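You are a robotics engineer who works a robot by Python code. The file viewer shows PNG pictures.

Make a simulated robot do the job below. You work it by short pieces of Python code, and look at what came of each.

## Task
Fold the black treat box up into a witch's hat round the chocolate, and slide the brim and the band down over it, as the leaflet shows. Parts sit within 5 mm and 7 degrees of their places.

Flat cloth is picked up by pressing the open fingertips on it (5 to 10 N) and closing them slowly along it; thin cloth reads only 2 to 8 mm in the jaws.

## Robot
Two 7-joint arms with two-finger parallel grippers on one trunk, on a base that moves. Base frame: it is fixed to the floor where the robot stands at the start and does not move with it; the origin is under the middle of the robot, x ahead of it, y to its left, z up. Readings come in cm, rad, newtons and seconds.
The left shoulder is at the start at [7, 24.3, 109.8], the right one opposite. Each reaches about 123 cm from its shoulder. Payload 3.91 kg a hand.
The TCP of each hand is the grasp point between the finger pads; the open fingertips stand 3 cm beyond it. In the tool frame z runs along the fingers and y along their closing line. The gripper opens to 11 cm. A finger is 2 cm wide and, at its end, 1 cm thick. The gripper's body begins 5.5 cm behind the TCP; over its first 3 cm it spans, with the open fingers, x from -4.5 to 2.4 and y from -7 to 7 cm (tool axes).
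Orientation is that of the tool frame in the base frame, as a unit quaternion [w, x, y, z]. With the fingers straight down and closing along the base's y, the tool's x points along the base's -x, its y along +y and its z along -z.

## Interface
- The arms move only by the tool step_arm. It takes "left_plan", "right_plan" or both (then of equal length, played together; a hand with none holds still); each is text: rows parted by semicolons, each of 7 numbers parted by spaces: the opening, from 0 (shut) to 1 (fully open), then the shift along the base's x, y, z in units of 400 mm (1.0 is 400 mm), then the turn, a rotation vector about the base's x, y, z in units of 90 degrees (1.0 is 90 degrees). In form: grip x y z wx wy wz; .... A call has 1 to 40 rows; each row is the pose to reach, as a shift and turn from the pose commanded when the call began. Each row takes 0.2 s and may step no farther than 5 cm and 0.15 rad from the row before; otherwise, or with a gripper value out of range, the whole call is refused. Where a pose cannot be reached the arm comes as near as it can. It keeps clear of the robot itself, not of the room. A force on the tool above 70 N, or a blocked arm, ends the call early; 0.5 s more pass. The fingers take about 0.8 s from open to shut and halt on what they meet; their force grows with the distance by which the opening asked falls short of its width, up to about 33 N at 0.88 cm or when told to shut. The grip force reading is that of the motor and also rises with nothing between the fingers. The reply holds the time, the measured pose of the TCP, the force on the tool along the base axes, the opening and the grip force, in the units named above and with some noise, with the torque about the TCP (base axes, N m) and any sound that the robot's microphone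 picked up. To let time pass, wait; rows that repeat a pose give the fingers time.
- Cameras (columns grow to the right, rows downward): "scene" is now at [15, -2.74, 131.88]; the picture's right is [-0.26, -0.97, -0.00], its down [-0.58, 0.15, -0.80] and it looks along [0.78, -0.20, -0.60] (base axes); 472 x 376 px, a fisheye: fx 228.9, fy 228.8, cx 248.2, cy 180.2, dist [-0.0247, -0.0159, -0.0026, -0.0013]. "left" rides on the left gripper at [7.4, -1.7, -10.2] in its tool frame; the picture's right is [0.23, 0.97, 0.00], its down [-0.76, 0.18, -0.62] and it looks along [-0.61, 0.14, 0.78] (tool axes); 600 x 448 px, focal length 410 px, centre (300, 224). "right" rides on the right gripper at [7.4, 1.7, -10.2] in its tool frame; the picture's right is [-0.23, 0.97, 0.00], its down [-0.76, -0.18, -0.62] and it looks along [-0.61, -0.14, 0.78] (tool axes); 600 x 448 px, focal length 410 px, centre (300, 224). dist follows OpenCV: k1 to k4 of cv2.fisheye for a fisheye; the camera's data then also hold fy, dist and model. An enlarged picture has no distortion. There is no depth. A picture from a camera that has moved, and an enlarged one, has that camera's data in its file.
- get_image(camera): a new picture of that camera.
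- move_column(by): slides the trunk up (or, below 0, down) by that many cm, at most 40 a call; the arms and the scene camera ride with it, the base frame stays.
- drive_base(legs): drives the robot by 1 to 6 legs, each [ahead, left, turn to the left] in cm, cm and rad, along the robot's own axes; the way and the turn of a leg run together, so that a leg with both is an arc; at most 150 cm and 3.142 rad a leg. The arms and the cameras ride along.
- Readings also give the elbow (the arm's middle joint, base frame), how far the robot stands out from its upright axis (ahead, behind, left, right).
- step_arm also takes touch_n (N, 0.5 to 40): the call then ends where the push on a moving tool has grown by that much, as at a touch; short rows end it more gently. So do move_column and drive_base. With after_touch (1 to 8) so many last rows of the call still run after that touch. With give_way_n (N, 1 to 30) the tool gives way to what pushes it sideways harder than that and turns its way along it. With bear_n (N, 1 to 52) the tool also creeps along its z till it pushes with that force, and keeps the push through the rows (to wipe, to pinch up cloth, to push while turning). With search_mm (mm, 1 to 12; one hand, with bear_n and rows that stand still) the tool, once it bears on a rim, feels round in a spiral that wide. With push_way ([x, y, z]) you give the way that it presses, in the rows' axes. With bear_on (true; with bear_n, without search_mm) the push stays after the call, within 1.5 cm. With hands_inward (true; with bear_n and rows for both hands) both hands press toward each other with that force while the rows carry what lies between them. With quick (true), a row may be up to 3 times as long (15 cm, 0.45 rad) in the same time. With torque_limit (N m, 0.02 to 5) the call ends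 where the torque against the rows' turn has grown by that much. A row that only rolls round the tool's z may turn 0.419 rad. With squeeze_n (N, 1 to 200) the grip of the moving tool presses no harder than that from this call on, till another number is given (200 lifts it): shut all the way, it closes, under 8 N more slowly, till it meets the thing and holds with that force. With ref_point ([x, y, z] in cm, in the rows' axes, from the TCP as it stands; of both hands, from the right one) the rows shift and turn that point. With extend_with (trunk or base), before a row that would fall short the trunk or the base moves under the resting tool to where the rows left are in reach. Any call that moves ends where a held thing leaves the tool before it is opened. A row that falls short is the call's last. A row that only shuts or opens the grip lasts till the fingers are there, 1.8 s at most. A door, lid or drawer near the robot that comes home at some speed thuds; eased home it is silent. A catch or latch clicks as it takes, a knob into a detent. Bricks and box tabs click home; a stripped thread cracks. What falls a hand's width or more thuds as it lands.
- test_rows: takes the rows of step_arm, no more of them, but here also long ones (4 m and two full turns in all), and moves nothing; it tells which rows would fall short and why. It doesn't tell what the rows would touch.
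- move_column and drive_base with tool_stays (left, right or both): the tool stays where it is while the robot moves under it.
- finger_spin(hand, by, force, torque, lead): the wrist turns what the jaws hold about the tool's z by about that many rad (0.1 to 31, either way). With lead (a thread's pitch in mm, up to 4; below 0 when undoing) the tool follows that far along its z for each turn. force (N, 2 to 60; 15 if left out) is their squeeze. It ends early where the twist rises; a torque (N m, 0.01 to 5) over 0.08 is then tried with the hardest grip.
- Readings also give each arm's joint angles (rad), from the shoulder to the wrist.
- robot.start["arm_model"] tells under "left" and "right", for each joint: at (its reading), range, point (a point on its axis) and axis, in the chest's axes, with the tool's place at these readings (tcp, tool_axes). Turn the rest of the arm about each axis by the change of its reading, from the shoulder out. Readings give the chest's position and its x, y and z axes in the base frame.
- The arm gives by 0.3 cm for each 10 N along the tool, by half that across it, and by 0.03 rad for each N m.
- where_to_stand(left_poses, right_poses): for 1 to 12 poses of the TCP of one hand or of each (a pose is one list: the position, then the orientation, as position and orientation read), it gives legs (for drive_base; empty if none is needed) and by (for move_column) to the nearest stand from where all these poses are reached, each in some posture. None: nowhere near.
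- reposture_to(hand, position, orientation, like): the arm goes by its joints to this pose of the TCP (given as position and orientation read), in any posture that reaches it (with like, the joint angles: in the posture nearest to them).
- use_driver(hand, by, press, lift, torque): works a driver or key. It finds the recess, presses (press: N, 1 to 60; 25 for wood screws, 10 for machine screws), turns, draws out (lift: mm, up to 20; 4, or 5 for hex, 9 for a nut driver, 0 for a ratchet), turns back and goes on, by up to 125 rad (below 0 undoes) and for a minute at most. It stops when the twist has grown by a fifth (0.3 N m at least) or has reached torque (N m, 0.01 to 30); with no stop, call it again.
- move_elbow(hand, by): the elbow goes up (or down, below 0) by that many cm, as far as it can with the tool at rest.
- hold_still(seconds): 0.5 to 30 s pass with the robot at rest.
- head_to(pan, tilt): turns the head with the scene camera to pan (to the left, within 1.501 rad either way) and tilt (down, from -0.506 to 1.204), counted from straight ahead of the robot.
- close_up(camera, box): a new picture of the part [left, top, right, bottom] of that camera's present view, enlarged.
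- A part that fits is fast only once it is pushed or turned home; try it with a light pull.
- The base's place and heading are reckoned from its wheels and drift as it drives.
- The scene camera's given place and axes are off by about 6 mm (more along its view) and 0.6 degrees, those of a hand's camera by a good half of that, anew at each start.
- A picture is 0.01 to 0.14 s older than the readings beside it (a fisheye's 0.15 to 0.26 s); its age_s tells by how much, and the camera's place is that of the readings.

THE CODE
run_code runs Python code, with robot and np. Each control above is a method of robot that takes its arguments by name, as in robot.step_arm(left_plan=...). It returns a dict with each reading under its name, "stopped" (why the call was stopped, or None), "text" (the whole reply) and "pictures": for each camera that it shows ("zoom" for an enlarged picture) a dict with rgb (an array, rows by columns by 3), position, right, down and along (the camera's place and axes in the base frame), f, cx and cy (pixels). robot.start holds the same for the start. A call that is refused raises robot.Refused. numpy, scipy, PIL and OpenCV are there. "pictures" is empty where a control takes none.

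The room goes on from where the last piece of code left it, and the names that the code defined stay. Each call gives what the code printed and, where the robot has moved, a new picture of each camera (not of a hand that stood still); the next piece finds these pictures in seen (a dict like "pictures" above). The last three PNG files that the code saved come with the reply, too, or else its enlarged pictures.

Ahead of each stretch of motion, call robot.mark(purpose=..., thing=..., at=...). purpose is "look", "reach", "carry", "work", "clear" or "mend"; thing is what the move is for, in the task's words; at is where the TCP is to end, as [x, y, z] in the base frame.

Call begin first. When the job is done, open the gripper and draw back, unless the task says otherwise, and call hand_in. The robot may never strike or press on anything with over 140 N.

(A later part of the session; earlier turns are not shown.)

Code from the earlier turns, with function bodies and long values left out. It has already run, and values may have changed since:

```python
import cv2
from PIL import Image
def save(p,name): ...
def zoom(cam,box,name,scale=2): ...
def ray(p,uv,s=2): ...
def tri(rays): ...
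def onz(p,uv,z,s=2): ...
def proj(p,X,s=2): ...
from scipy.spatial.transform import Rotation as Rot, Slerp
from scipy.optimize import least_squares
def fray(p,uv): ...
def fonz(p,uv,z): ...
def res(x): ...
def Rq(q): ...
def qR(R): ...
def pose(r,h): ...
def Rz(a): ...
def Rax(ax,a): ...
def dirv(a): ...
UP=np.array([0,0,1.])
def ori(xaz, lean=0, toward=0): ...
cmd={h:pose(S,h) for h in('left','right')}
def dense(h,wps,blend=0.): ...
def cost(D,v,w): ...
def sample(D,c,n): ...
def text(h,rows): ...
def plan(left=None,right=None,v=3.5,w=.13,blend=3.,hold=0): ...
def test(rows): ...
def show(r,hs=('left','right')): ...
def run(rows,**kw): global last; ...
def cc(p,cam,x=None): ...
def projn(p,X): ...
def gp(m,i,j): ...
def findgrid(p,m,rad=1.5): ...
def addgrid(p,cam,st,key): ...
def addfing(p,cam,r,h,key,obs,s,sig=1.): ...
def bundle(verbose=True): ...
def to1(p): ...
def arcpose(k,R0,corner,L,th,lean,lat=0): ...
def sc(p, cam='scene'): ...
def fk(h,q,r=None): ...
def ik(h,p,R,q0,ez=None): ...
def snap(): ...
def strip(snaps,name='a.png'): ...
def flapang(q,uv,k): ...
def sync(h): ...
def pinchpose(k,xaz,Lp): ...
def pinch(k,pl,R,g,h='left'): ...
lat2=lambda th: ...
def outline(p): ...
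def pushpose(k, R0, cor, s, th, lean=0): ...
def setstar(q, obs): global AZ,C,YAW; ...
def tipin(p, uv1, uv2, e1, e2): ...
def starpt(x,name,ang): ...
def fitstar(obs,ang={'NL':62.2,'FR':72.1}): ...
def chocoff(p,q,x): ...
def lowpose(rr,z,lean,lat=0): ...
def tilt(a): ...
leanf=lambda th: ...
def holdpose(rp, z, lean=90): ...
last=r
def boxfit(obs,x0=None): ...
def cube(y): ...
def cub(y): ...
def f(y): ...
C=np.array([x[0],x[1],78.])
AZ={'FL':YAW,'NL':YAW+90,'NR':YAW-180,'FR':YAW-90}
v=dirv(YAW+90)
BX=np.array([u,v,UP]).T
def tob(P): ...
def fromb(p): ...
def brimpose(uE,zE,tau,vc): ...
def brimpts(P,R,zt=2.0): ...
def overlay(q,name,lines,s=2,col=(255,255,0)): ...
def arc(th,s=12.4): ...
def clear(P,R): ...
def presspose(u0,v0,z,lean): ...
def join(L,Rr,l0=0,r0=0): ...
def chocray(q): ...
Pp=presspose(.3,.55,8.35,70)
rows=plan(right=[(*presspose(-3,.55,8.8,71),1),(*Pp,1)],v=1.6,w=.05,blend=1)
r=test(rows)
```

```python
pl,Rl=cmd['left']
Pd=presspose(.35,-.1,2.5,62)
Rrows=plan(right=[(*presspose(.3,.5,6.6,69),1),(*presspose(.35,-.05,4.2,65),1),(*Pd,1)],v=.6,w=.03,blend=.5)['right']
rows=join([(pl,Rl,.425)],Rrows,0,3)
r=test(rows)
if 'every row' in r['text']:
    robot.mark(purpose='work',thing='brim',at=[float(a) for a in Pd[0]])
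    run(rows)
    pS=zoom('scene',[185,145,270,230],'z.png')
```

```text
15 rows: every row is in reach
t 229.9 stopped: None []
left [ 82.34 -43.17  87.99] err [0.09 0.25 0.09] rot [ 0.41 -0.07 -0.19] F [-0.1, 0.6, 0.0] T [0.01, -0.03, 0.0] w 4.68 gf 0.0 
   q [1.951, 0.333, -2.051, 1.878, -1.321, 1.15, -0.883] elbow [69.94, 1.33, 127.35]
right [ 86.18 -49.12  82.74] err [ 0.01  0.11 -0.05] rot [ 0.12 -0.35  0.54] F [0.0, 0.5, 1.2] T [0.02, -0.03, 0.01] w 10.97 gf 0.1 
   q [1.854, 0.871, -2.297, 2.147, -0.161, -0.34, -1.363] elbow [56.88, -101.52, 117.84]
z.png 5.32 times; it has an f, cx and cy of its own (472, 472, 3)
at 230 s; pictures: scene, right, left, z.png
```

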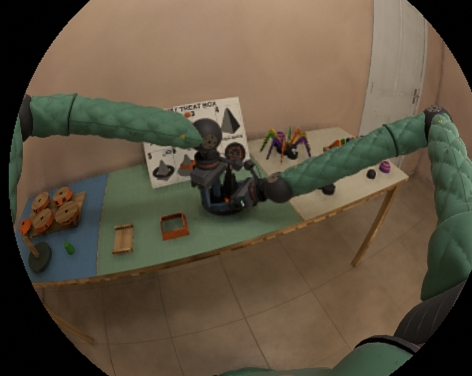

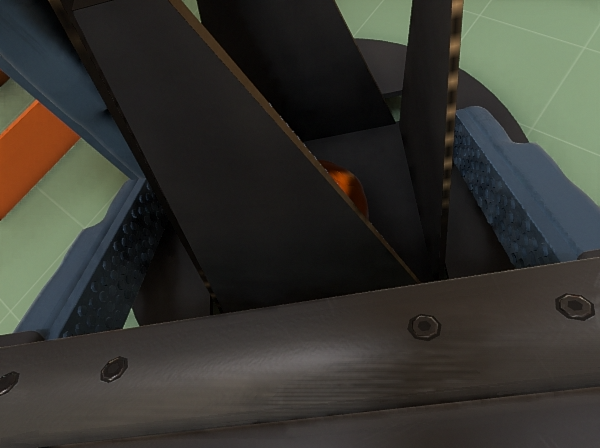

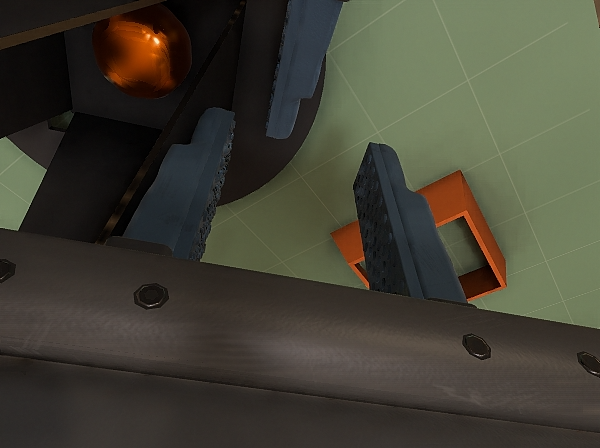

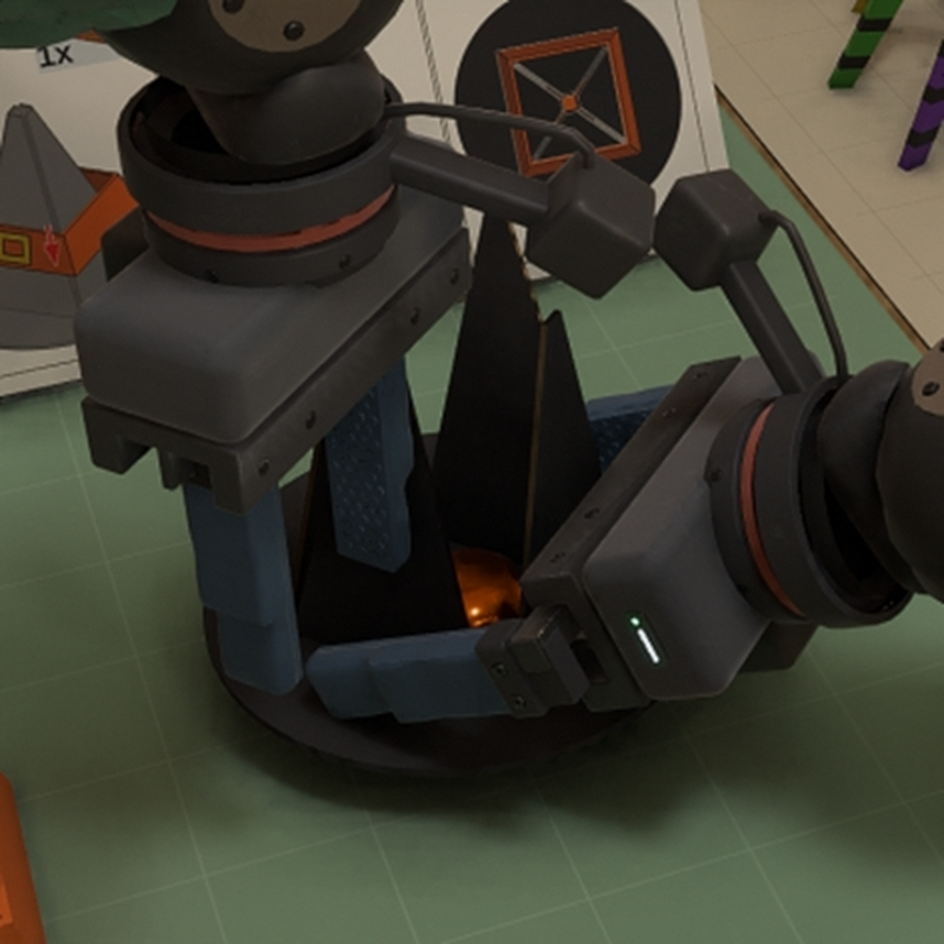

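```python
BN=np.array([80.2,-29.67,78.]);BNY=5.6
def bandpose(c,az,z,lean=45):
    R=ori(az,lean,az);return np.array([c[0],c[1],78+z])-R@np.array([-1,0,3.]),R
pl,Rl=cmd['left']
Pb=bandpose(BN,BNY,5.5)
wl=[(pl+v*4+UP*.2,Rl,.425),(fromb((2.5,14,13)),ori(262,8,300),.6),(fromb((6,17.5,12.5)),ori(325,30,345),.85),(*Pb,.96)]
slow=[(pl+v*d_,Rl,.425) for d_ in(.3,.8,1.5)]
c0=cmd['left'];cmd['left']=slow[-1][:2]
Lrows=slow+plan(left=wl,v=2.5,w=.135,blend=1.5)['left'];cmd['left']=c0
Pe=presspose(.35,-.1,1.45,61)
Rrows=plan(right=[(*Pe,1)],v=.13,w=.02,blend=0)['right']
rows=join(Lrows,Rrows,0,8)
r=test(rows)
test(plan(left=wl+[(*bandpose(BN,BNY,.8),.96),(*bandpose(BN+[2,-5,0],-10,17),.7),(*bandpose(C,AZ['FR'],17),.7),(*bandpose(C,AZ['FR'],1.7),.7)],v=6,w=.3))
for a in rows['left']: print(tob(a[0]),tob(a[0]+a[1]@np.array([8.5,-1,-9.8])),tob(a[0]+a[1]@np.array([2.4,-7.5,-5.5])),tob(a[0]+a[1]@np.array([2.4,7.5,-5.5])))
```

```text
24 rows: every row is in reach
19 rows: every row is in reach
[-0.    6.97  9.9 ] [-8.5   5.97 19.7 ] [-2.4  -0.53 15.4 ] [-2.4  14.47 15.4 ]
[0.   7.47 9.9 ] [-8.5   6.47 19.7 ] [-2.4  -0.03 15.4 ] [-2.4  14.97 15.4 ]
[-0.    8.17  9.9 ] [-8.5   7.17 19.7 ] [-2.4   0.67 15.4 ] [-2.4  15.67 15.4 ]
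[0.   9.16 9.98] [-8.5   8.16 19.78] [-2.4   1.66 15.48] [-2.4  16.66 15.48]
[ 0.18 10.87 10.31] [-8.21  9.59 20.17] [-1.86  3.32 15.89] [-2.5  18.31 15.76]
[ 0.74 11.66 10.96] [-7.25  9.59 21.02] [-0.22  4.07 16.77] [-2.78 18.84 16.28]
[ 1.31 12.42 11.62] [-6.16  9.59 21.89] [ 1.46  4.93 17.64] [-3.04 19.21 16.83]
[ 1.88 13.18 12.28] [-4.99  9.69 22.77] [ 3.1   5.93 18.47] [-3.22 19.5  17.41]
[ 2.44 13.91 12.89] [-3.73  9.84 23.6 ] [ 4.71  7.06 19.23] [-3.37 19.64 17.96]
[ 2.87 14.37 12.95] [-2.67 10.07 23.91] [ 6.02  8.16 19.56] [-3.56 19.57 17.83]
[ 3.28 14.78 12.89] [-1.59 10.35 24.11] [ 7.24  9.34 19.74] [-3.72 19.36 17.61]
[ 3.69 15.19 12.83] [-0.52 10.73 24.3 ] [ 8.33 10.6  19.88] [-3.79 19.09 17.42]
[ 4.1  15.6  12.77] [ 0.57 11.2  24.49] [ 9.33 11.98 19.97] [-3.79 18.73 17.27]
[ 4.51 16.01 12.71] [ 1.63 11.76 24.67] [10.2 13.4 20. ] [-3.67 18.36 17.16]
[ 4.92 16.42 12.65] [ 2.68 12.42 24.83] [10.94 14.91 19.98] [-3.47 17.92 17.09]
[ 5.33 16.83 12.6 ] [ 3.68 13.16 24.97] [11.54 16.42 19.91] [-3.15 17.5  17.07]
[ 5.74 17.24 12.54] [ 4.66 14.   25.09] [12.   17.97 19.78] [-2.72 17.04 17.08]
[ 6.13 17.54 12.22] [ 5.51 14.86 24.94] [12.3  19.41 19.35] [-2.22 16.57 16.86]
[ 6.51 17.68 11.44] [ 6.21 15.77 24.31] [12.41 20.72 18.39] [-1.67 16.01 16.2 ]
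[ 6.89 17.81 10.67] [ 6.81 16.68 23.63] [12.39 21.94 17.37] [-1.04 15.5  15.57]
[ 7.27 17.94  9.89] [ 7.33 17.65 22.89] [12.23 23.13 16.27] [-0.33 15.02 14.99]
[ 7.65 18.07  9.11] [ 7.74 18.6  22.11] [11.97 24.19 15.12] [ 0.44 14.61 14.44]
[ 7.9  18.15  8.59] [ 7.96 19.24 21.55] [11.74 24.84 14.32] [ 0.99 14.37 14.09]
[ 8.03 18.2   8.33] [ 8.05 19.55 21.27] [11.6  25.14 13.91] [ 1.27 14.27 13.91]
at 230 s; pictures: scene
```

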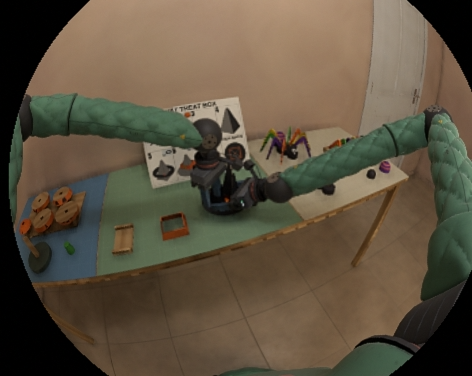

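```python
robot.mark(purpose='reach',thing='band',at=[float(a) for a in Pb[0]])
run({'left':Lrows})
pS=zoom('scene',[185,145,270,230],'z.png')
pR=robot.get_image(camera='right')['pictures']['right'];Image.fromarray(pR['rgb'].astype(np.uint8)).save('r.png')
show(last)
```

```text
t 235.2 stopped: None []
left [ 78.73 -29.58  86.36] err [-0.06  0.23  0.03] rot [ 0.12  0.15 -0.21] F [0.0, -0.7, 0.4] T [0.0, 0.02, -0.04] w 10.65 gf 0.0 
   q [1.883, 0.588, -2.124, 2.327, -2.421, 1.393, 2.026] elbow [66.06, 14.15, 122.13]
z.png 5.32 times; it has an f, cx and cy of its own (472, 472, 3)
t 235.2 stopped: None []
left [ 78.73 -29.58  86.36] err [-0.06  0.23  0.03] rot [ 0.12  0.15 -0.21] F [0.0, -0.7, 0.4] T [0.0, 0.02, -0.04] w 10.65 gf 0.0 
   q [1.883, 0.588, -2.124, 2.327, -2.421, 1.393, 2.026] elbow [66.06, 14.15, 122.13]
right [ 86.15 -49.13  82.71] err [-0.02  0.1  -0.08] rot [ 0.12 -0.35  0.54] F [0.3, 0.1, 0.8] T [0.03, 0.02, -0.01] w 10.97 gf 0.1 
   q [1.85, 0.873, -2.295, 2.145, -0.162, -0.339, -1.363] elbow [57.31, -101.5, 117.41]
at 235 s; pictures: scene, left, z.png, r.png
```

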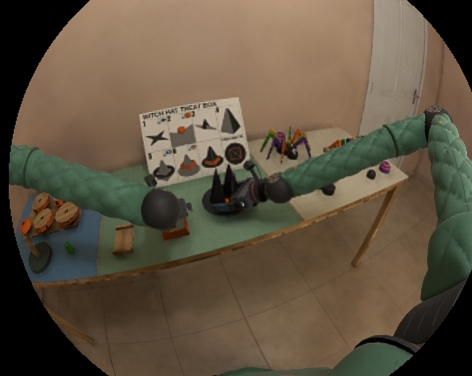

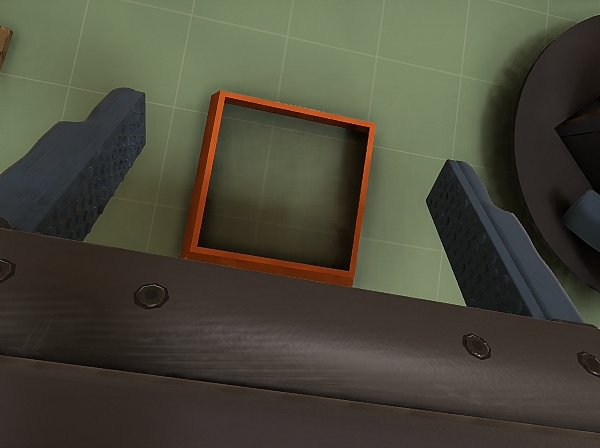

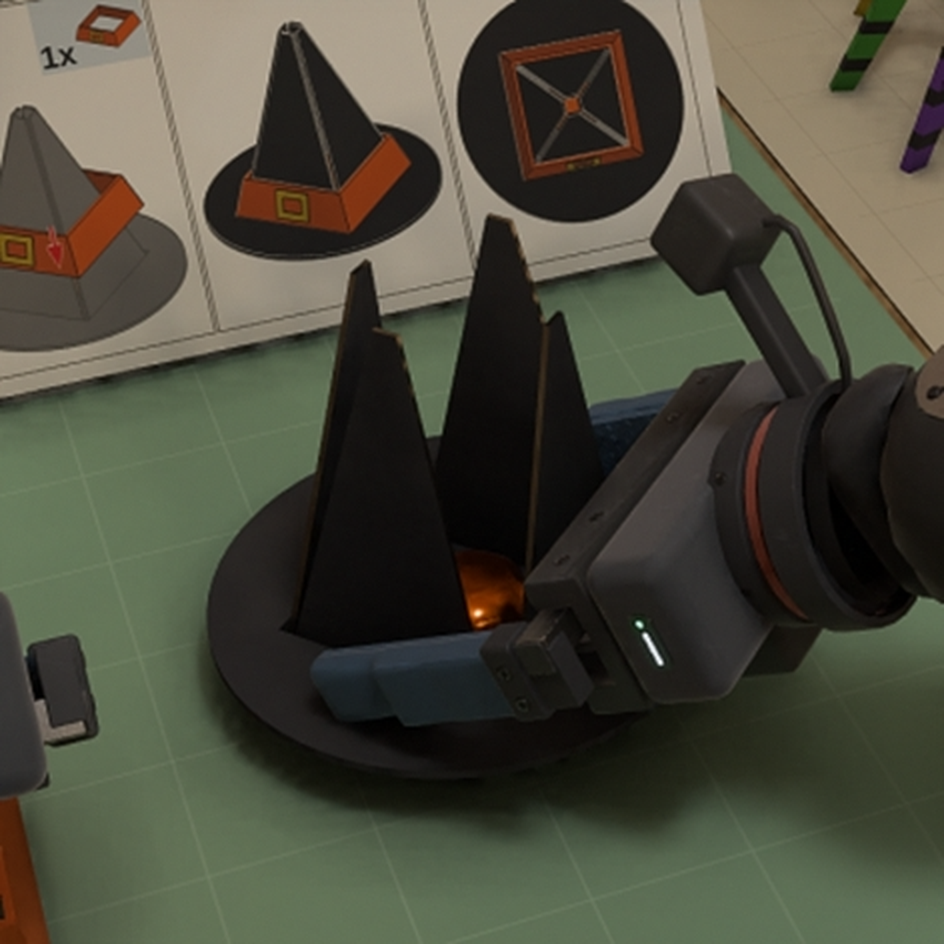

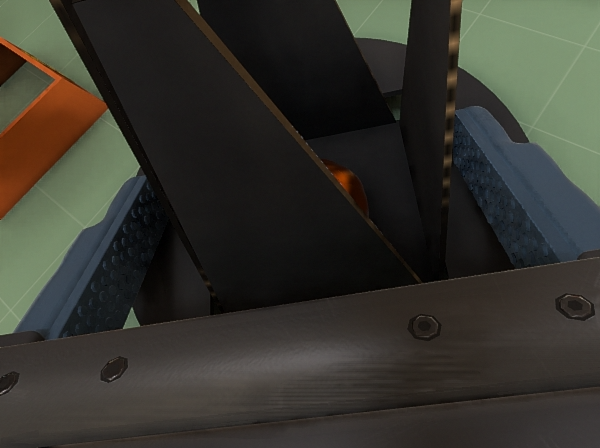

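```python
q=sc(pS);ql=cc(seen['left'],'left');qr=cc(pR,'right')
def brimfit(obs,x0=None,zt=0):
    # obs: (picture, pixel, scale) on the top outer rim; result in box axes: u,v,z(top),tilt about u, tilt about v
    def f(x):
        n=BX@Rot.from_rotvec(np.radians([x[3],x[4],0])).apply([0,0,1.]);c=fromb(x[:3]);e=[]
        for p,uv,s in obs:
            o,d=ray(p,uv,s);X=o+d*((c-o)@n)/(d@n);e.append(np.linalg.norm(X-c)-8)
        return np.array(e)
    s=least_squares(f,x0 if x0 is not None else [0,0,2,0,0]);print('brim',s.x,s.fun);return s.x
def ring(c,tu=0,tv=0,yaw=0,dz=0):
    R=BX@Rot.from_rotvec(np.radians([tu,tv,0])).as_matrix()@Rz(yaw);c=fromb(c)
    return [[c+R@np.array([a*4.13,b*4.13,dz]) for a,b in((1,1),(1,-1),(-1,-1),(-1,1),(1,1))],[c+R@np.array([8*np.cos(t),8*np.sin(t),dz]) for t in np.linspace(0,2*np.pi,73)]]
xb=brimfit([(q,a,2) for a in[(311,472),(260,505),(225,550),(207,615),(222,675),(270,728),(350,762),(440,771),(540,755),(620,722),(432,438)]]+[(ql,a,1) for a in[(598,15),(560,35),(530,75),(515,140),(525,200),(560,262)]]+[(qr,a,1) for a in[(360,38),(400,43),(470,70),(505,103),(527,140)]])
overlay(q,'a.png',ring(xb[:3],xb[3],xb[4]))
for k,uv in(('FL',(362,265)),('NL',(388,332)),('FR',(502,217)),('NR',(555,317))):
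    print(k,tob(onz(q,uv,92.1)))
print([onz(ql,a,80.6,1) for a in[(220,90),(376,123),(354,278),(187,252)]])
```

```text
brim [ 0.12 -0.17  2.5  -0.82  0.1 ] [-0.05  0.05 -0.04 -0.08 -0.04  0.04  0.01 -0.04 -0.09 -0.03 -0.3  -0.07 -0.02 -0.05 -0.01  0.03  0.17  0.14  0.13  0.19  0.07 -0.06]
FL [ 2.49 -0.04 14.1 ]
NL [ 0.04  2.51 14.1 ]
FR [ 0.09 -4.03 14.1 ]
NR [-3.83 -0.13 14.1 ]
[array([ 83.49, -25.52,  80.6 ]), array([ 84.28, -32.79,  80.6 ]), array([ 77.  , -33.54,  80.6 ]), array([ 76.21, -26.18,  80.6 ])]
at 235 s; pictures: a.png
```

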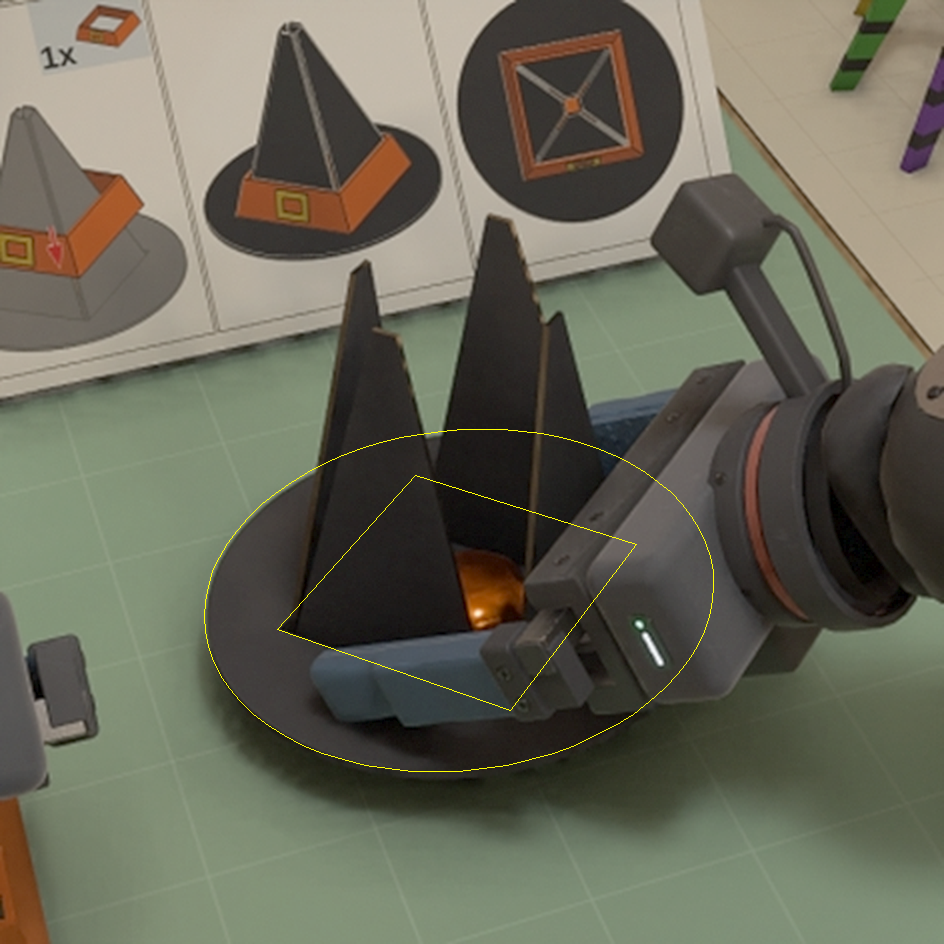

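```python
Pe=presspose(.42,0,1.1,62)
rows=plan(right=[(*Pe,1)],v=.2,w=.02,blend=0,hold=2)
robot.mark(purpose='work',thing='brim',at=[float(a) for a in Pe[0]])
run(rows,touch_n=16)
pS=zoom('scene',[185,145,270,230],'z.png')
```

```text
t 237.6 stopped: None []
right [ 86.28 -49.04  81.42] err [0.14 0.08 0.03] rot [ 0.35 -0.46  0.46] F [0.0, -0.2, 5.5] T [0.16, -0.03, 0.0] w 10.97 gf 0.1 
   q [1.81, 0.874, -2.276, 2.135, -0.188, -0.342, -1.361] elbow [57.3, -101.49, 116.36]
z.png 5.32 times; it has an f, cx and cy of its own (472, 472, 3)
at 238 s; pictures: scene, right, z.png
```

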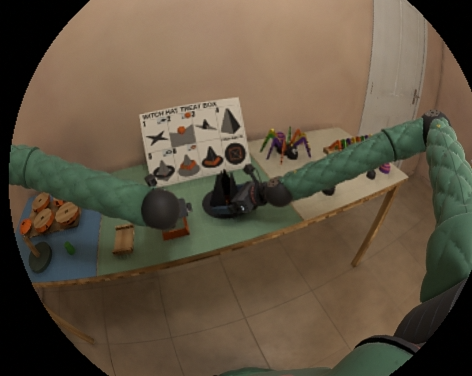

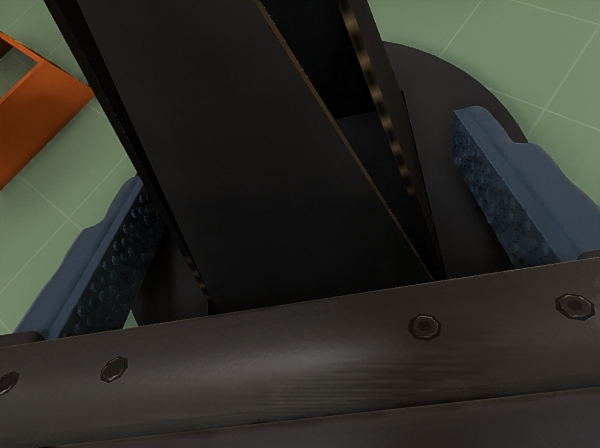

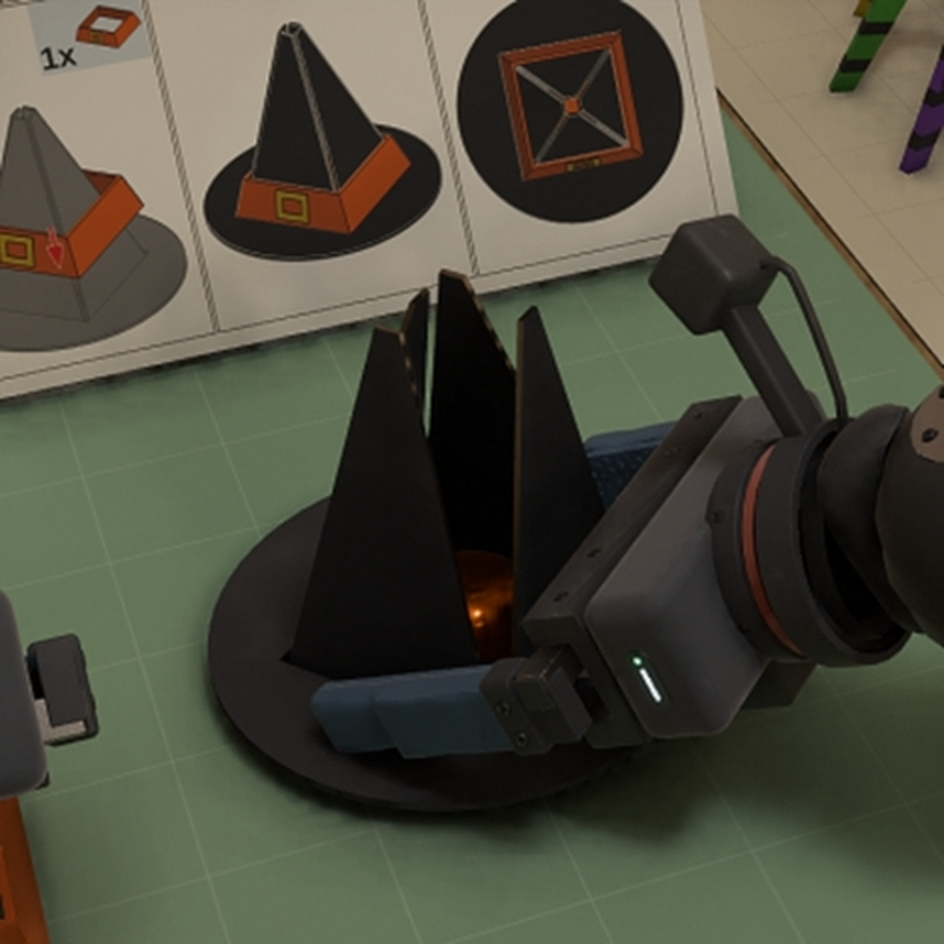

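```python
q=sc(pS)
for k,uv in(('FL',(420,293)),('NL',(389,331)),('FR',(452,273)),('NR',(528,312))):
    print(k,tob(onz(q,uv,91.9)),flapang(q,uv,k))
Pe=presspose(.45,-.03,.65,62)
rows=plan(right=[(*Pe,1)],v=.12,w=.02,blend=0,hold=3)
robot.mark(purpose='work',thing='brim',at=[float(a) for a in Pe[0]])
run(rows,touch_n=14)
pS=zoom('scene',[185,145,270,230],'z.png')
```

```text
FL [ 0.39  0.22 13.9 ] (105.1, 0.04)
NL [ 0.2   2.22 13.9 ] (97.2, 0.07)
FR [ 0.08 -1.06 13.9 ] (102.7, 0.12)
NR [-2.88 -0.27 13.9 ] (94.8, 0.01)
t 239.6 stopped: None []
right [ 86.15 -49.03  81.12] err [-0.04  0.08  0.18] rot [ 0.37 -0.51  0.5 ] F [-0.3, 0.3, 6.9] T [0.17, -0.06, -0.04] w 10.97 gf 0.1 
   q [1.798, 0.876, -2.269, 2.131, -0.195, -0.344, -1.361] elbow [57.19, -101.65, 115.54]
z.png 5.32 times; it has an f, cx and cy of its own (472, 472, 3)
at 240 s; pictures: scene, right, z.png
```

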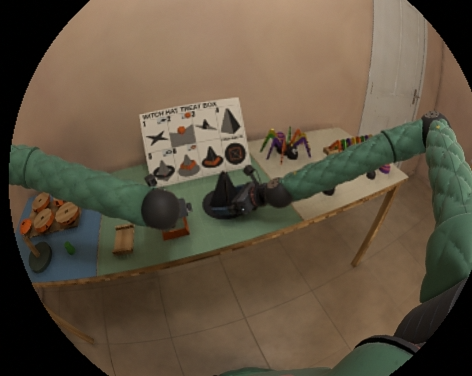

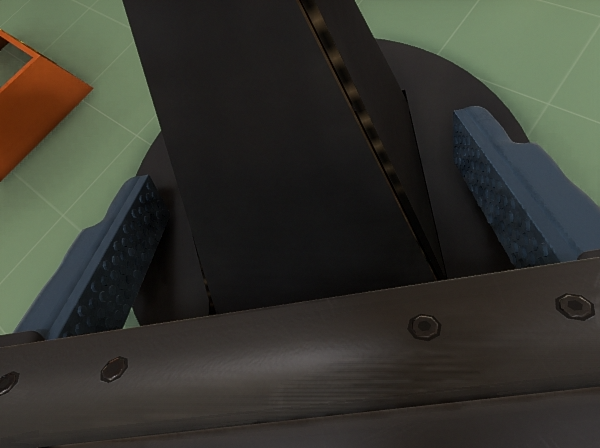

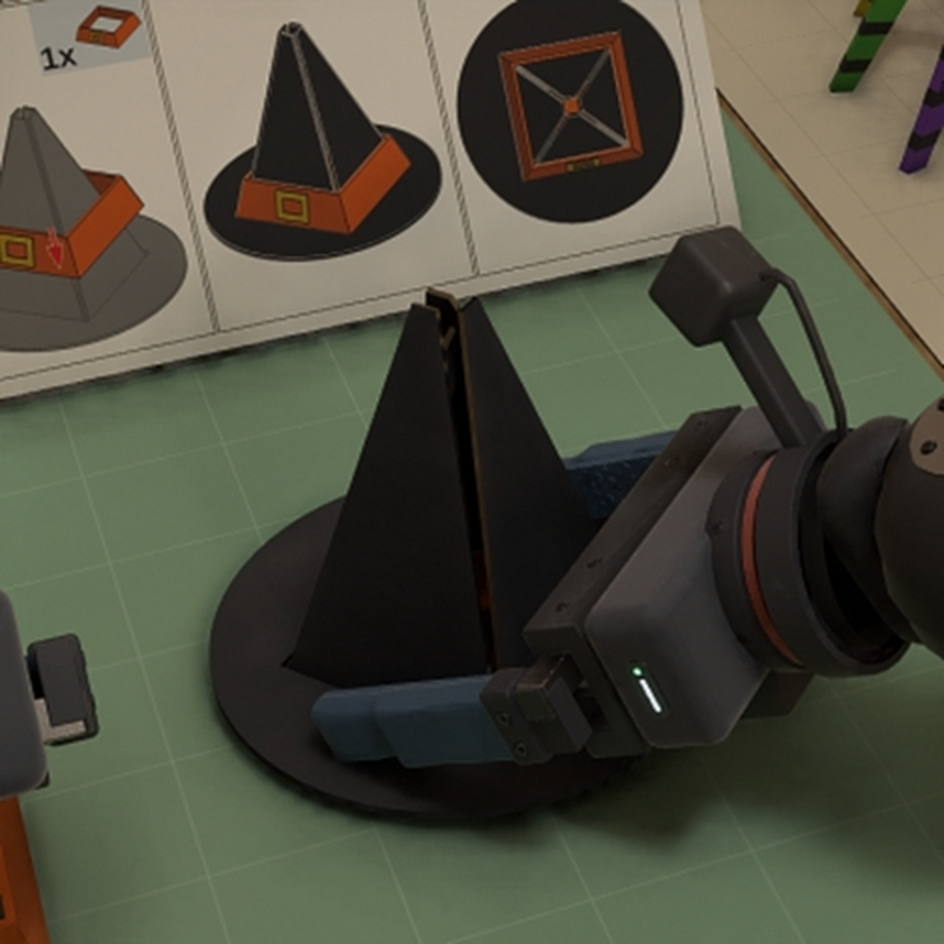

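```python
q=sc(pS)
for k,uv in(('FL',(447,336)),('NL',(425,307)),('FR',(441,293)),('NR',(469,304))):
    print(k,tob(onz(q,uv,91.7)),flapang(q,uv,k))
pZ=zoom('scene',[215,162,235,182],'z.png')
Image.open('z.png').point(lambda a:255*(a/255)**.55).save('z.png')
pL=zoom('left',[420,0,600,330],'l.png')
Image.open('l.png').point(lambda a:255*(a/255)**.6).save('l.png')
```

```text
FL [-1.24  1.49 13.7 ] (110.6, 0.64)
NL [ 0.06  0.52 13.7 ] (105.1, 0.07)
FR [ 0.01 -0.29 13.7 ] (105.9, 0.06)
NR [-1.   -0.15 13.7 ] (102.8, 0.02)
z.png 7.69 times; it has an f, cx and cy of its own (472, 472, 3)
l.png 1.36 times; it has an f, cx and cy of its own (448, 600, 3)
at 240 s; pictures: z.png, l.png
```

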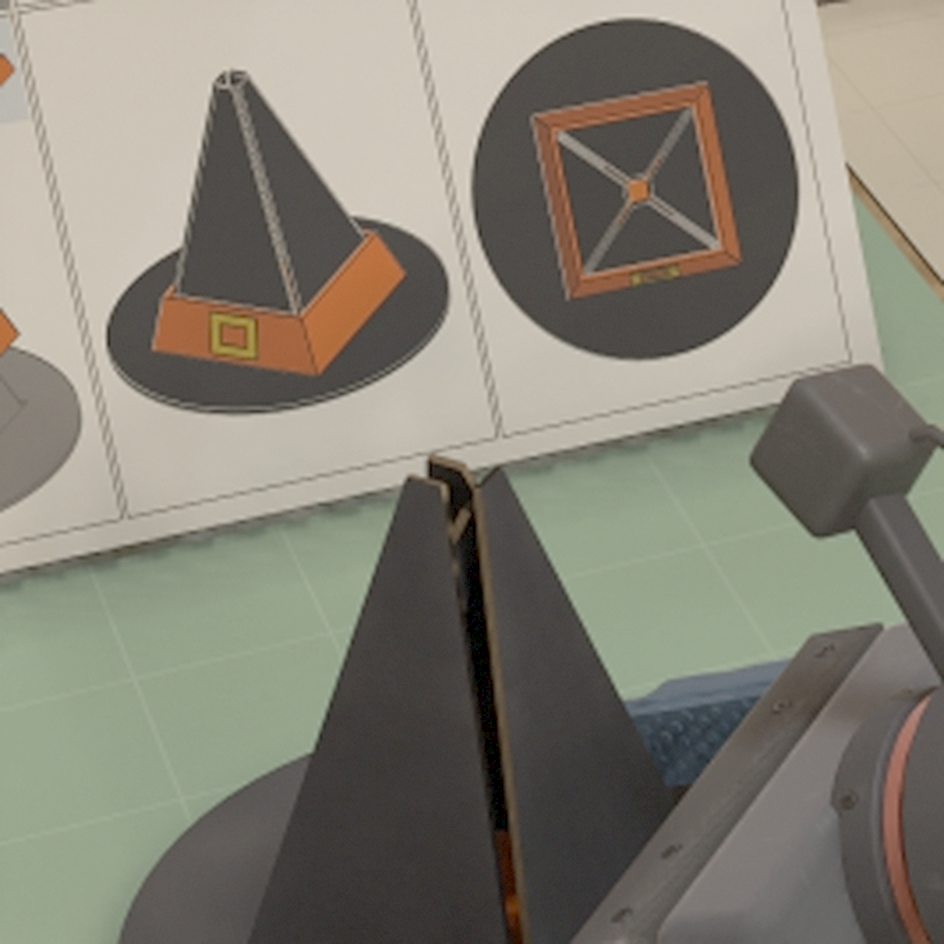

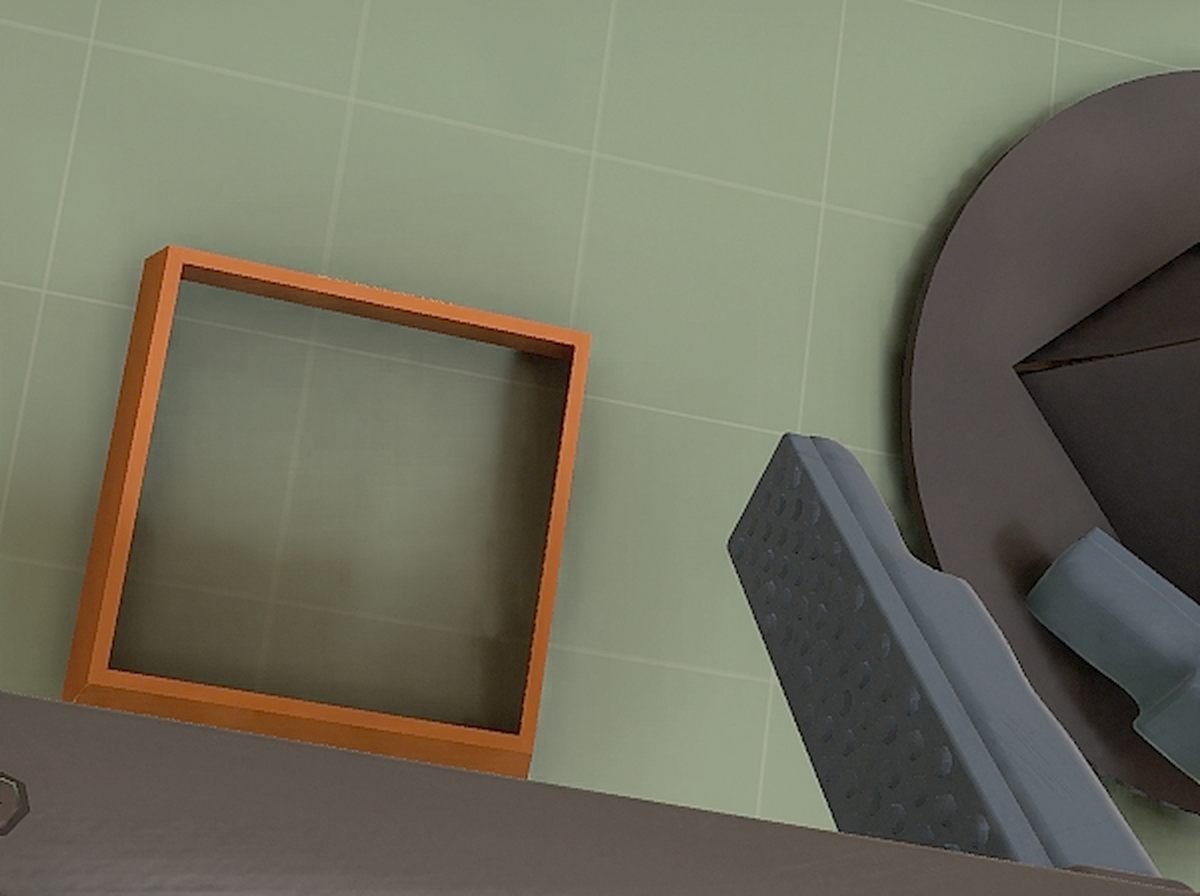

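```python
BN=np.array([80.3,-29.72,78.]);BNY=5.95
Pg=bandpose(BN,BNY,.85)
Pk=presspose(-14,0,17,68)
up=[presspose(.5,-.03,z_,62)+(1,) for z_ in(.85,1.15,1.7)]
c0=cmd['right'];cmd['right']=up[-1][:2]
Rrows=up+plan(right=[(*presspose(-1.5,0,4.5,62.5),1),(*Pk,1)],v=3,w=.05,blend=1.5)['right'];cmd['right']=c0
Lrows=plan(left=[(*Pg,.96)],v=.9,blend=0)['left']
rows=join(Lrows,Rrows,len(Rrows)-len(Lrows),0)
r=test(rows)
if 'every row' in r['text']:
    robot.mark(purpose='reach',thing='band',at=[float(a) for a in Pg[0]])
    run(rows)
    pS=zoom('scene',[185,145,270,230],'z.png')
```

```text
12 rows: every row is in reach
t 242.5 stopped: None []
left [ 78.91 -29.79  81.79] err [0.02 0.08 0.11] rot [ 0.13  0.3  -0.31] F [0.7, 0.2, -0.4] T [0.02, 0.05, -0.02] w 10.65 gf 0.0 
   q [1.812, 0.569, -2.155, 2.297, -2.498, 1.395, 2.061] elbow [67.02, 13.17, 118.72]
right [ 76.43 -60.15  96.99] err [-0.13  0.04 -0.06] rot [ 0.33 -0.42  0.16] F [0.2, 0.4, -0.2] T [-0.02, 0.0, -0.01] w 10.97 gf 0.0 
   q [2.353, 1.225, -2.578, 2.393, 0.155, -0.18, -1.686] elbow [37.43, -111.92, 121.47]
z.png 5.32 times; it has an f, cx and cy of its own (472, 472, 3)
at 242 s; pictures: scene, right, left, z.png
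```

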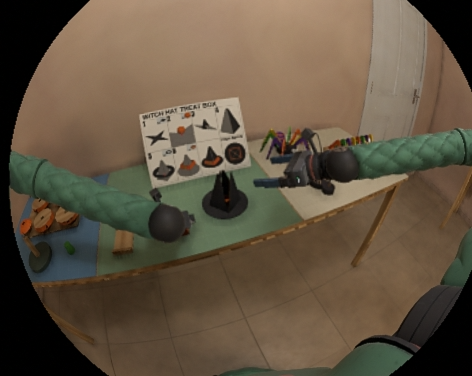

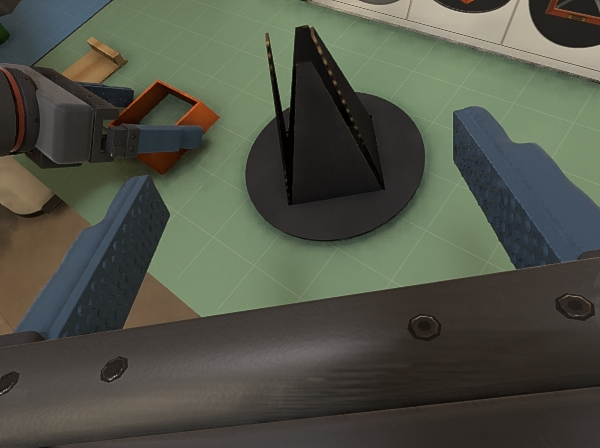

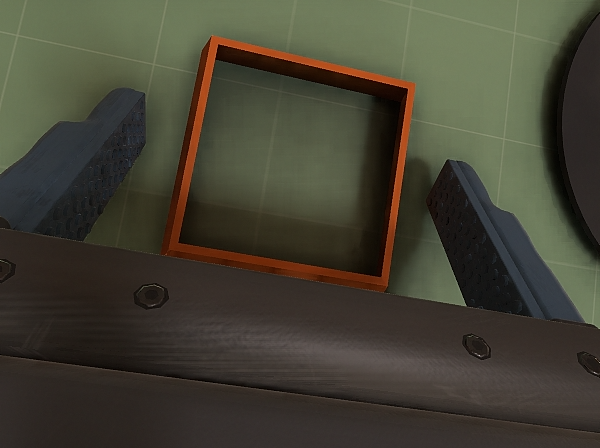

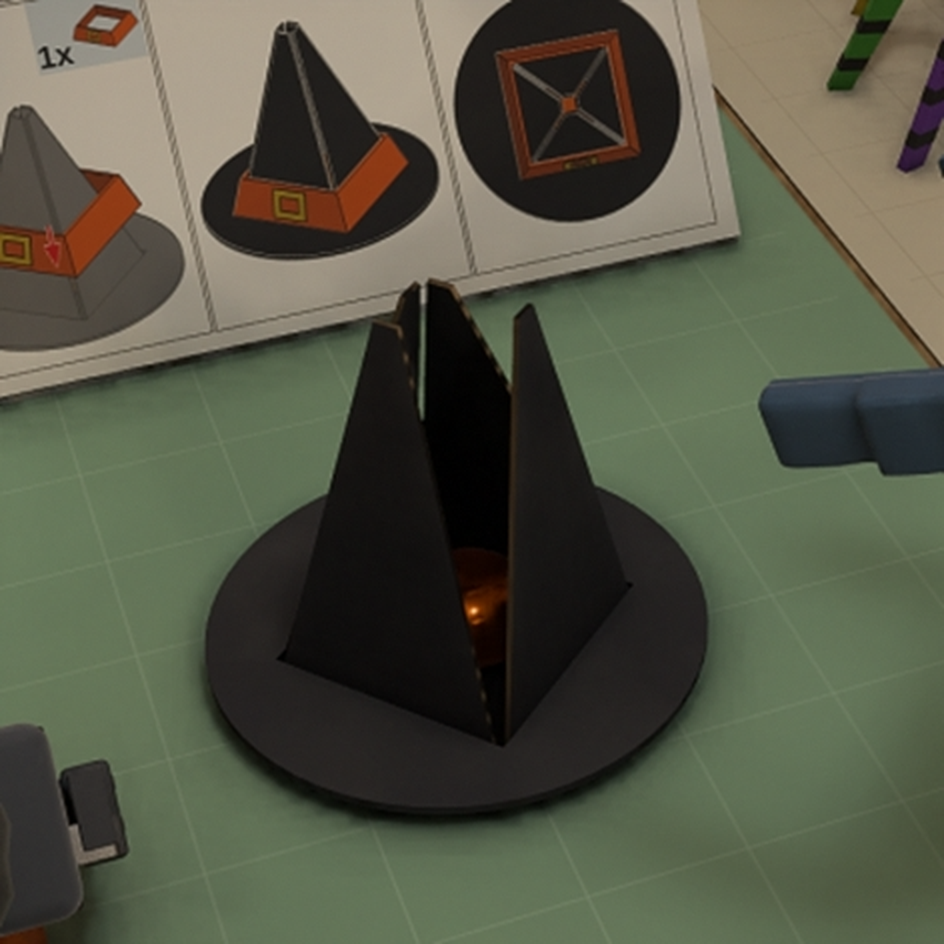

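```python
q=sc(pS);ql=cc(seen['left'],'left');qr=cc(seen['right'],'right')
for k,uv in(('FL',(410,289)),('NL',(386,325)),('FR',(439,282)),('NR',(524,311))):
    print(k,tob(onz(q,uv,91.9)),flapang(q,uv,k))
for a,b in(((280,658),None),((503,745),(289,205)),((633,584),(385,189))):
    print(tob(onz(q,a,79.1)), b and (tob(tri([ray(q,a),ray(qr,b,1)])[0])))
pl,Rl=pose(last,'left')
cs=np.array([onz(ql,a,80.6,1) for a in[(211,35),(415,83),(387,284),(169,249)]]);print(cs, cs.mean(0)-(pl+Rl@np.array([-1,0,3])),(cs.mean(0)-pl)@Rl)
robot.mark(purpose='reach',thing='band',at=[float(a) for a in Pg[0]])
run({'left':[(*Pg,0)]},squeeze_n=8)
pS2=zoom('scene',[185,145,270,230],'z.png')
pR=zoom('right',[80,50,260,190],'r.png')
```

```text
FL [ 0.59  0.21 13.9 ] (104.3, 0.01)
NL [ 0.27  2.05 13.9 ] (97.8, 0.13)
FR [ 0.02 -0.45 13.9 ] (104.7, 0.15)
NR [-2.92 -0.22 13.9 ] (94.7, 0.02)
[4.27 3.89 1.1 ] None
[-3.94  4.22  1.1 ] [-3.76  4.04  0.93]
[-4.14 -3.97  1.1 ] [-3.98 -4.14  1.  ]
[[ 83.66 -25.45  80.6 ]
 [ 84.46 -32.79  80.6 ]
 [ 77.15 -33.54  80.6 ]
 [ 76.36 -26.24  80.6 ]] [0.11 0.14 1.65] [ 0.24 -0.13  1.91]
t 244.8 stopped: None []
left [ 78.91 -29.79  81.75] err [0.02 0.08 0.07] rot [ 0.18  0.51 -0.15] F [-0.6, -0.9, 0.2] T [-0.03, 0.0, 0.01] w 8.16 gf 6.9 
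   q [1.815, 0.567, -2.161, 2.295, -2.496, 1.389, 2.065] elbow [67.19, 13.12, 119.04]
z.png 5.32 times; it has an f, cx and cy of its own (472, 472, 3)
r.png 3.20 times; it has an f, cx and cy of its own (448, 600, 3)
at 245 s; pictures: scene, left, z.png, r.png
```

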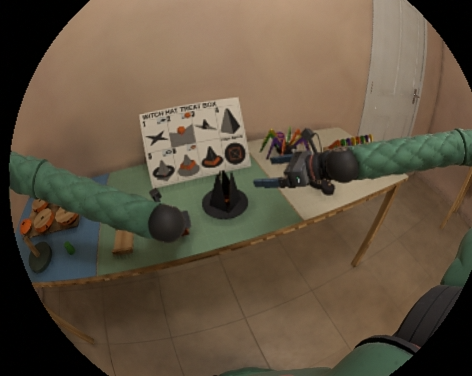

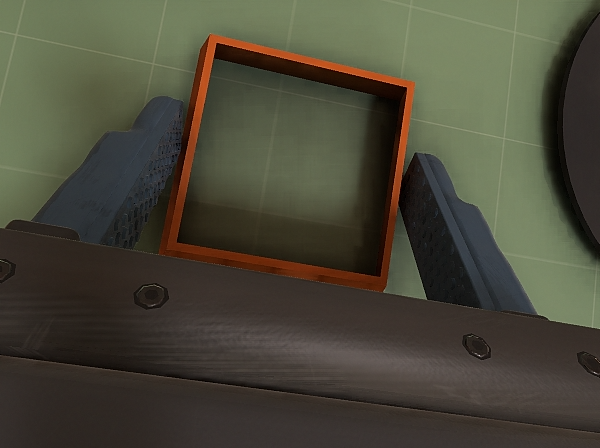

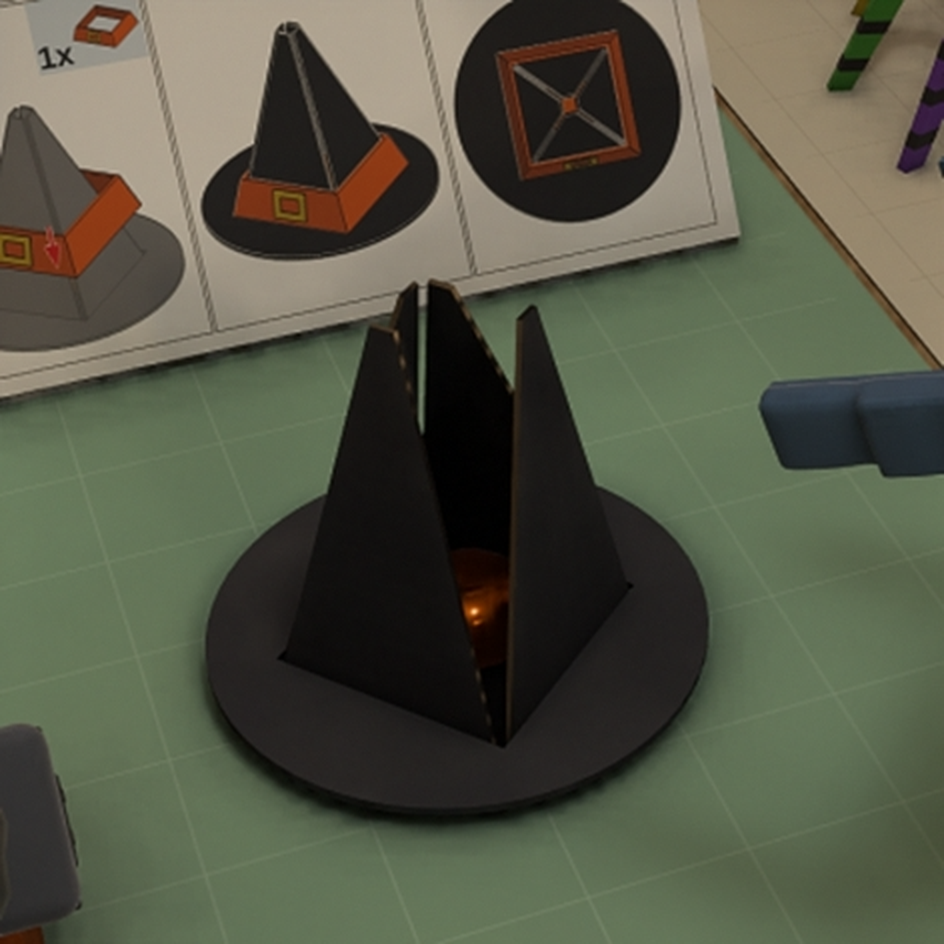

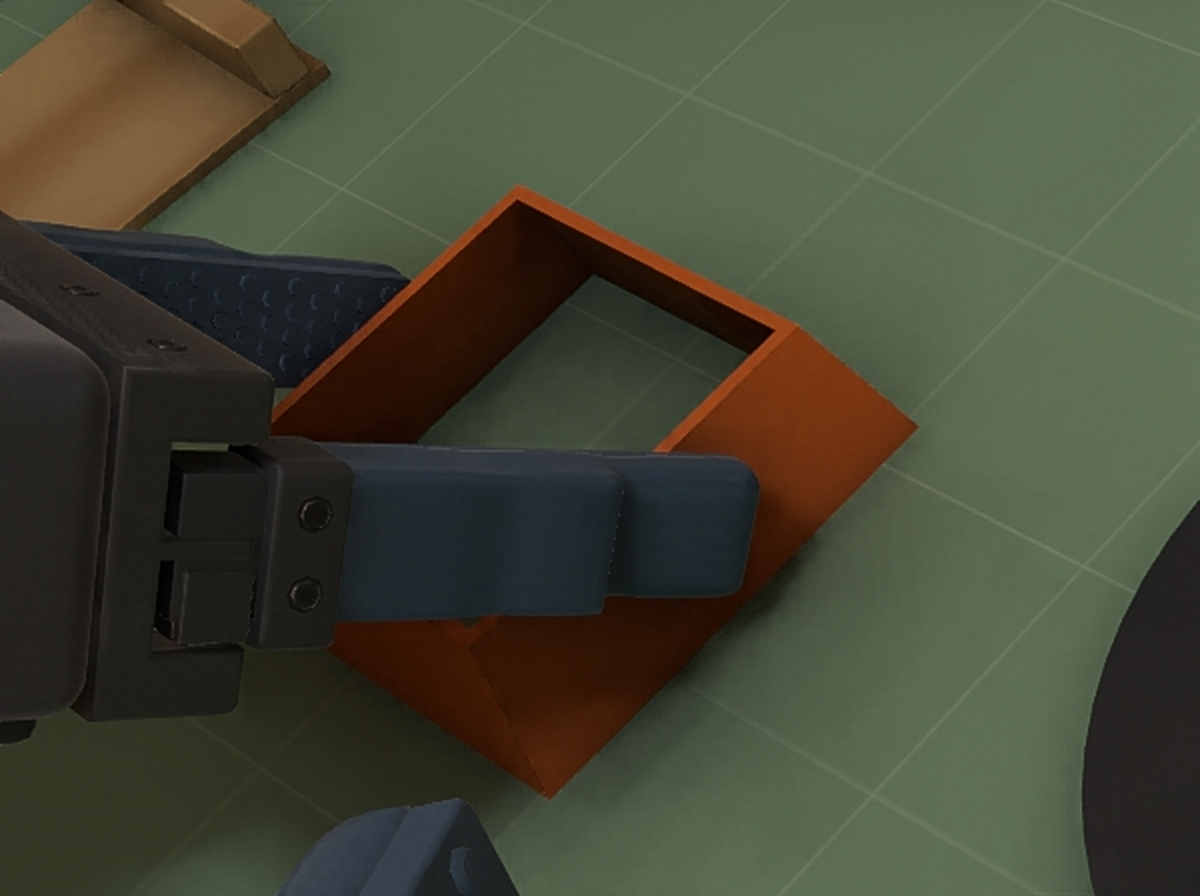

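```python
Pt=bandpose(fromb((-.6,.45,0)),AZ['FR'],16.3)
wl=[(*bandpose(BN,BNY,6),0),(*bandpose(BN+[1.2,-4,0],-10,15),0),(*bandpose(BN+[3,-9,0],-24,17.5),0),(*Pt,0)]
rows=plan(left=wl,v=2.2,w=.1,blend=2.5)
for a in rows['left']: print(tob(a[0]+a[1]@np.array([-1,0,3])))
r=test(rows)
if 'every row' in r['text']:
    robot.mark(purpose='carry',thing='band',at=[float(a) for a in Pt[0]])
    run(rows)
    pS=zoom('scene',[180,135,275,230],'z.png')
    pR=robot.get_image(camera='right')['pictures']['right'];Image.fromarray(pR['rgb'].astype(np.uint8)).save('r.png')
```

```text
[ 9.08 17.11  1.69]
[ 9.08 17.11  3.36]
[ 9.   16.98  5.45]
[ 8.7  16.49  7.48]
[ 8.24 15.76  9.42]
[ 7.76 15.01 11.35]
[ 7.26 14.23 13.27]
[ 6.58 13.08 14.95]
[ 5.67 11.49 16.12]
[ 4.68  9.73 16.95]
[ 3.62  7.87 17.25]
[ 2.56  6.   17.08]
[ 1.51  4.14 16.82]
[ 0.45  2.29 16.56]
[-0.25  1.06 16.39]
[-0.6   0.45 16.3 ]
16 rows: every row is in reach
t 248.5 stopped: None []
left [ 85.45 -46.92  97.19] err [-0.04  0.1   0.06] rot [ 0.49  0.51 -0.21] F [-0.2, -0.2, -0.1] T [0.02, -0.04, 0.03] w 8.16 gf 6.5 
   q [2.009, 0.466, -2.018, 2.079, -2.136, 0.738, 1.248] elbow [66.43, 8.01, 129.34]
z.png 4.73 times; it has an f, cx and cy of its own (472, 472, 3)
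at 248 s; pictures: scene, left, z.png, r.png
```

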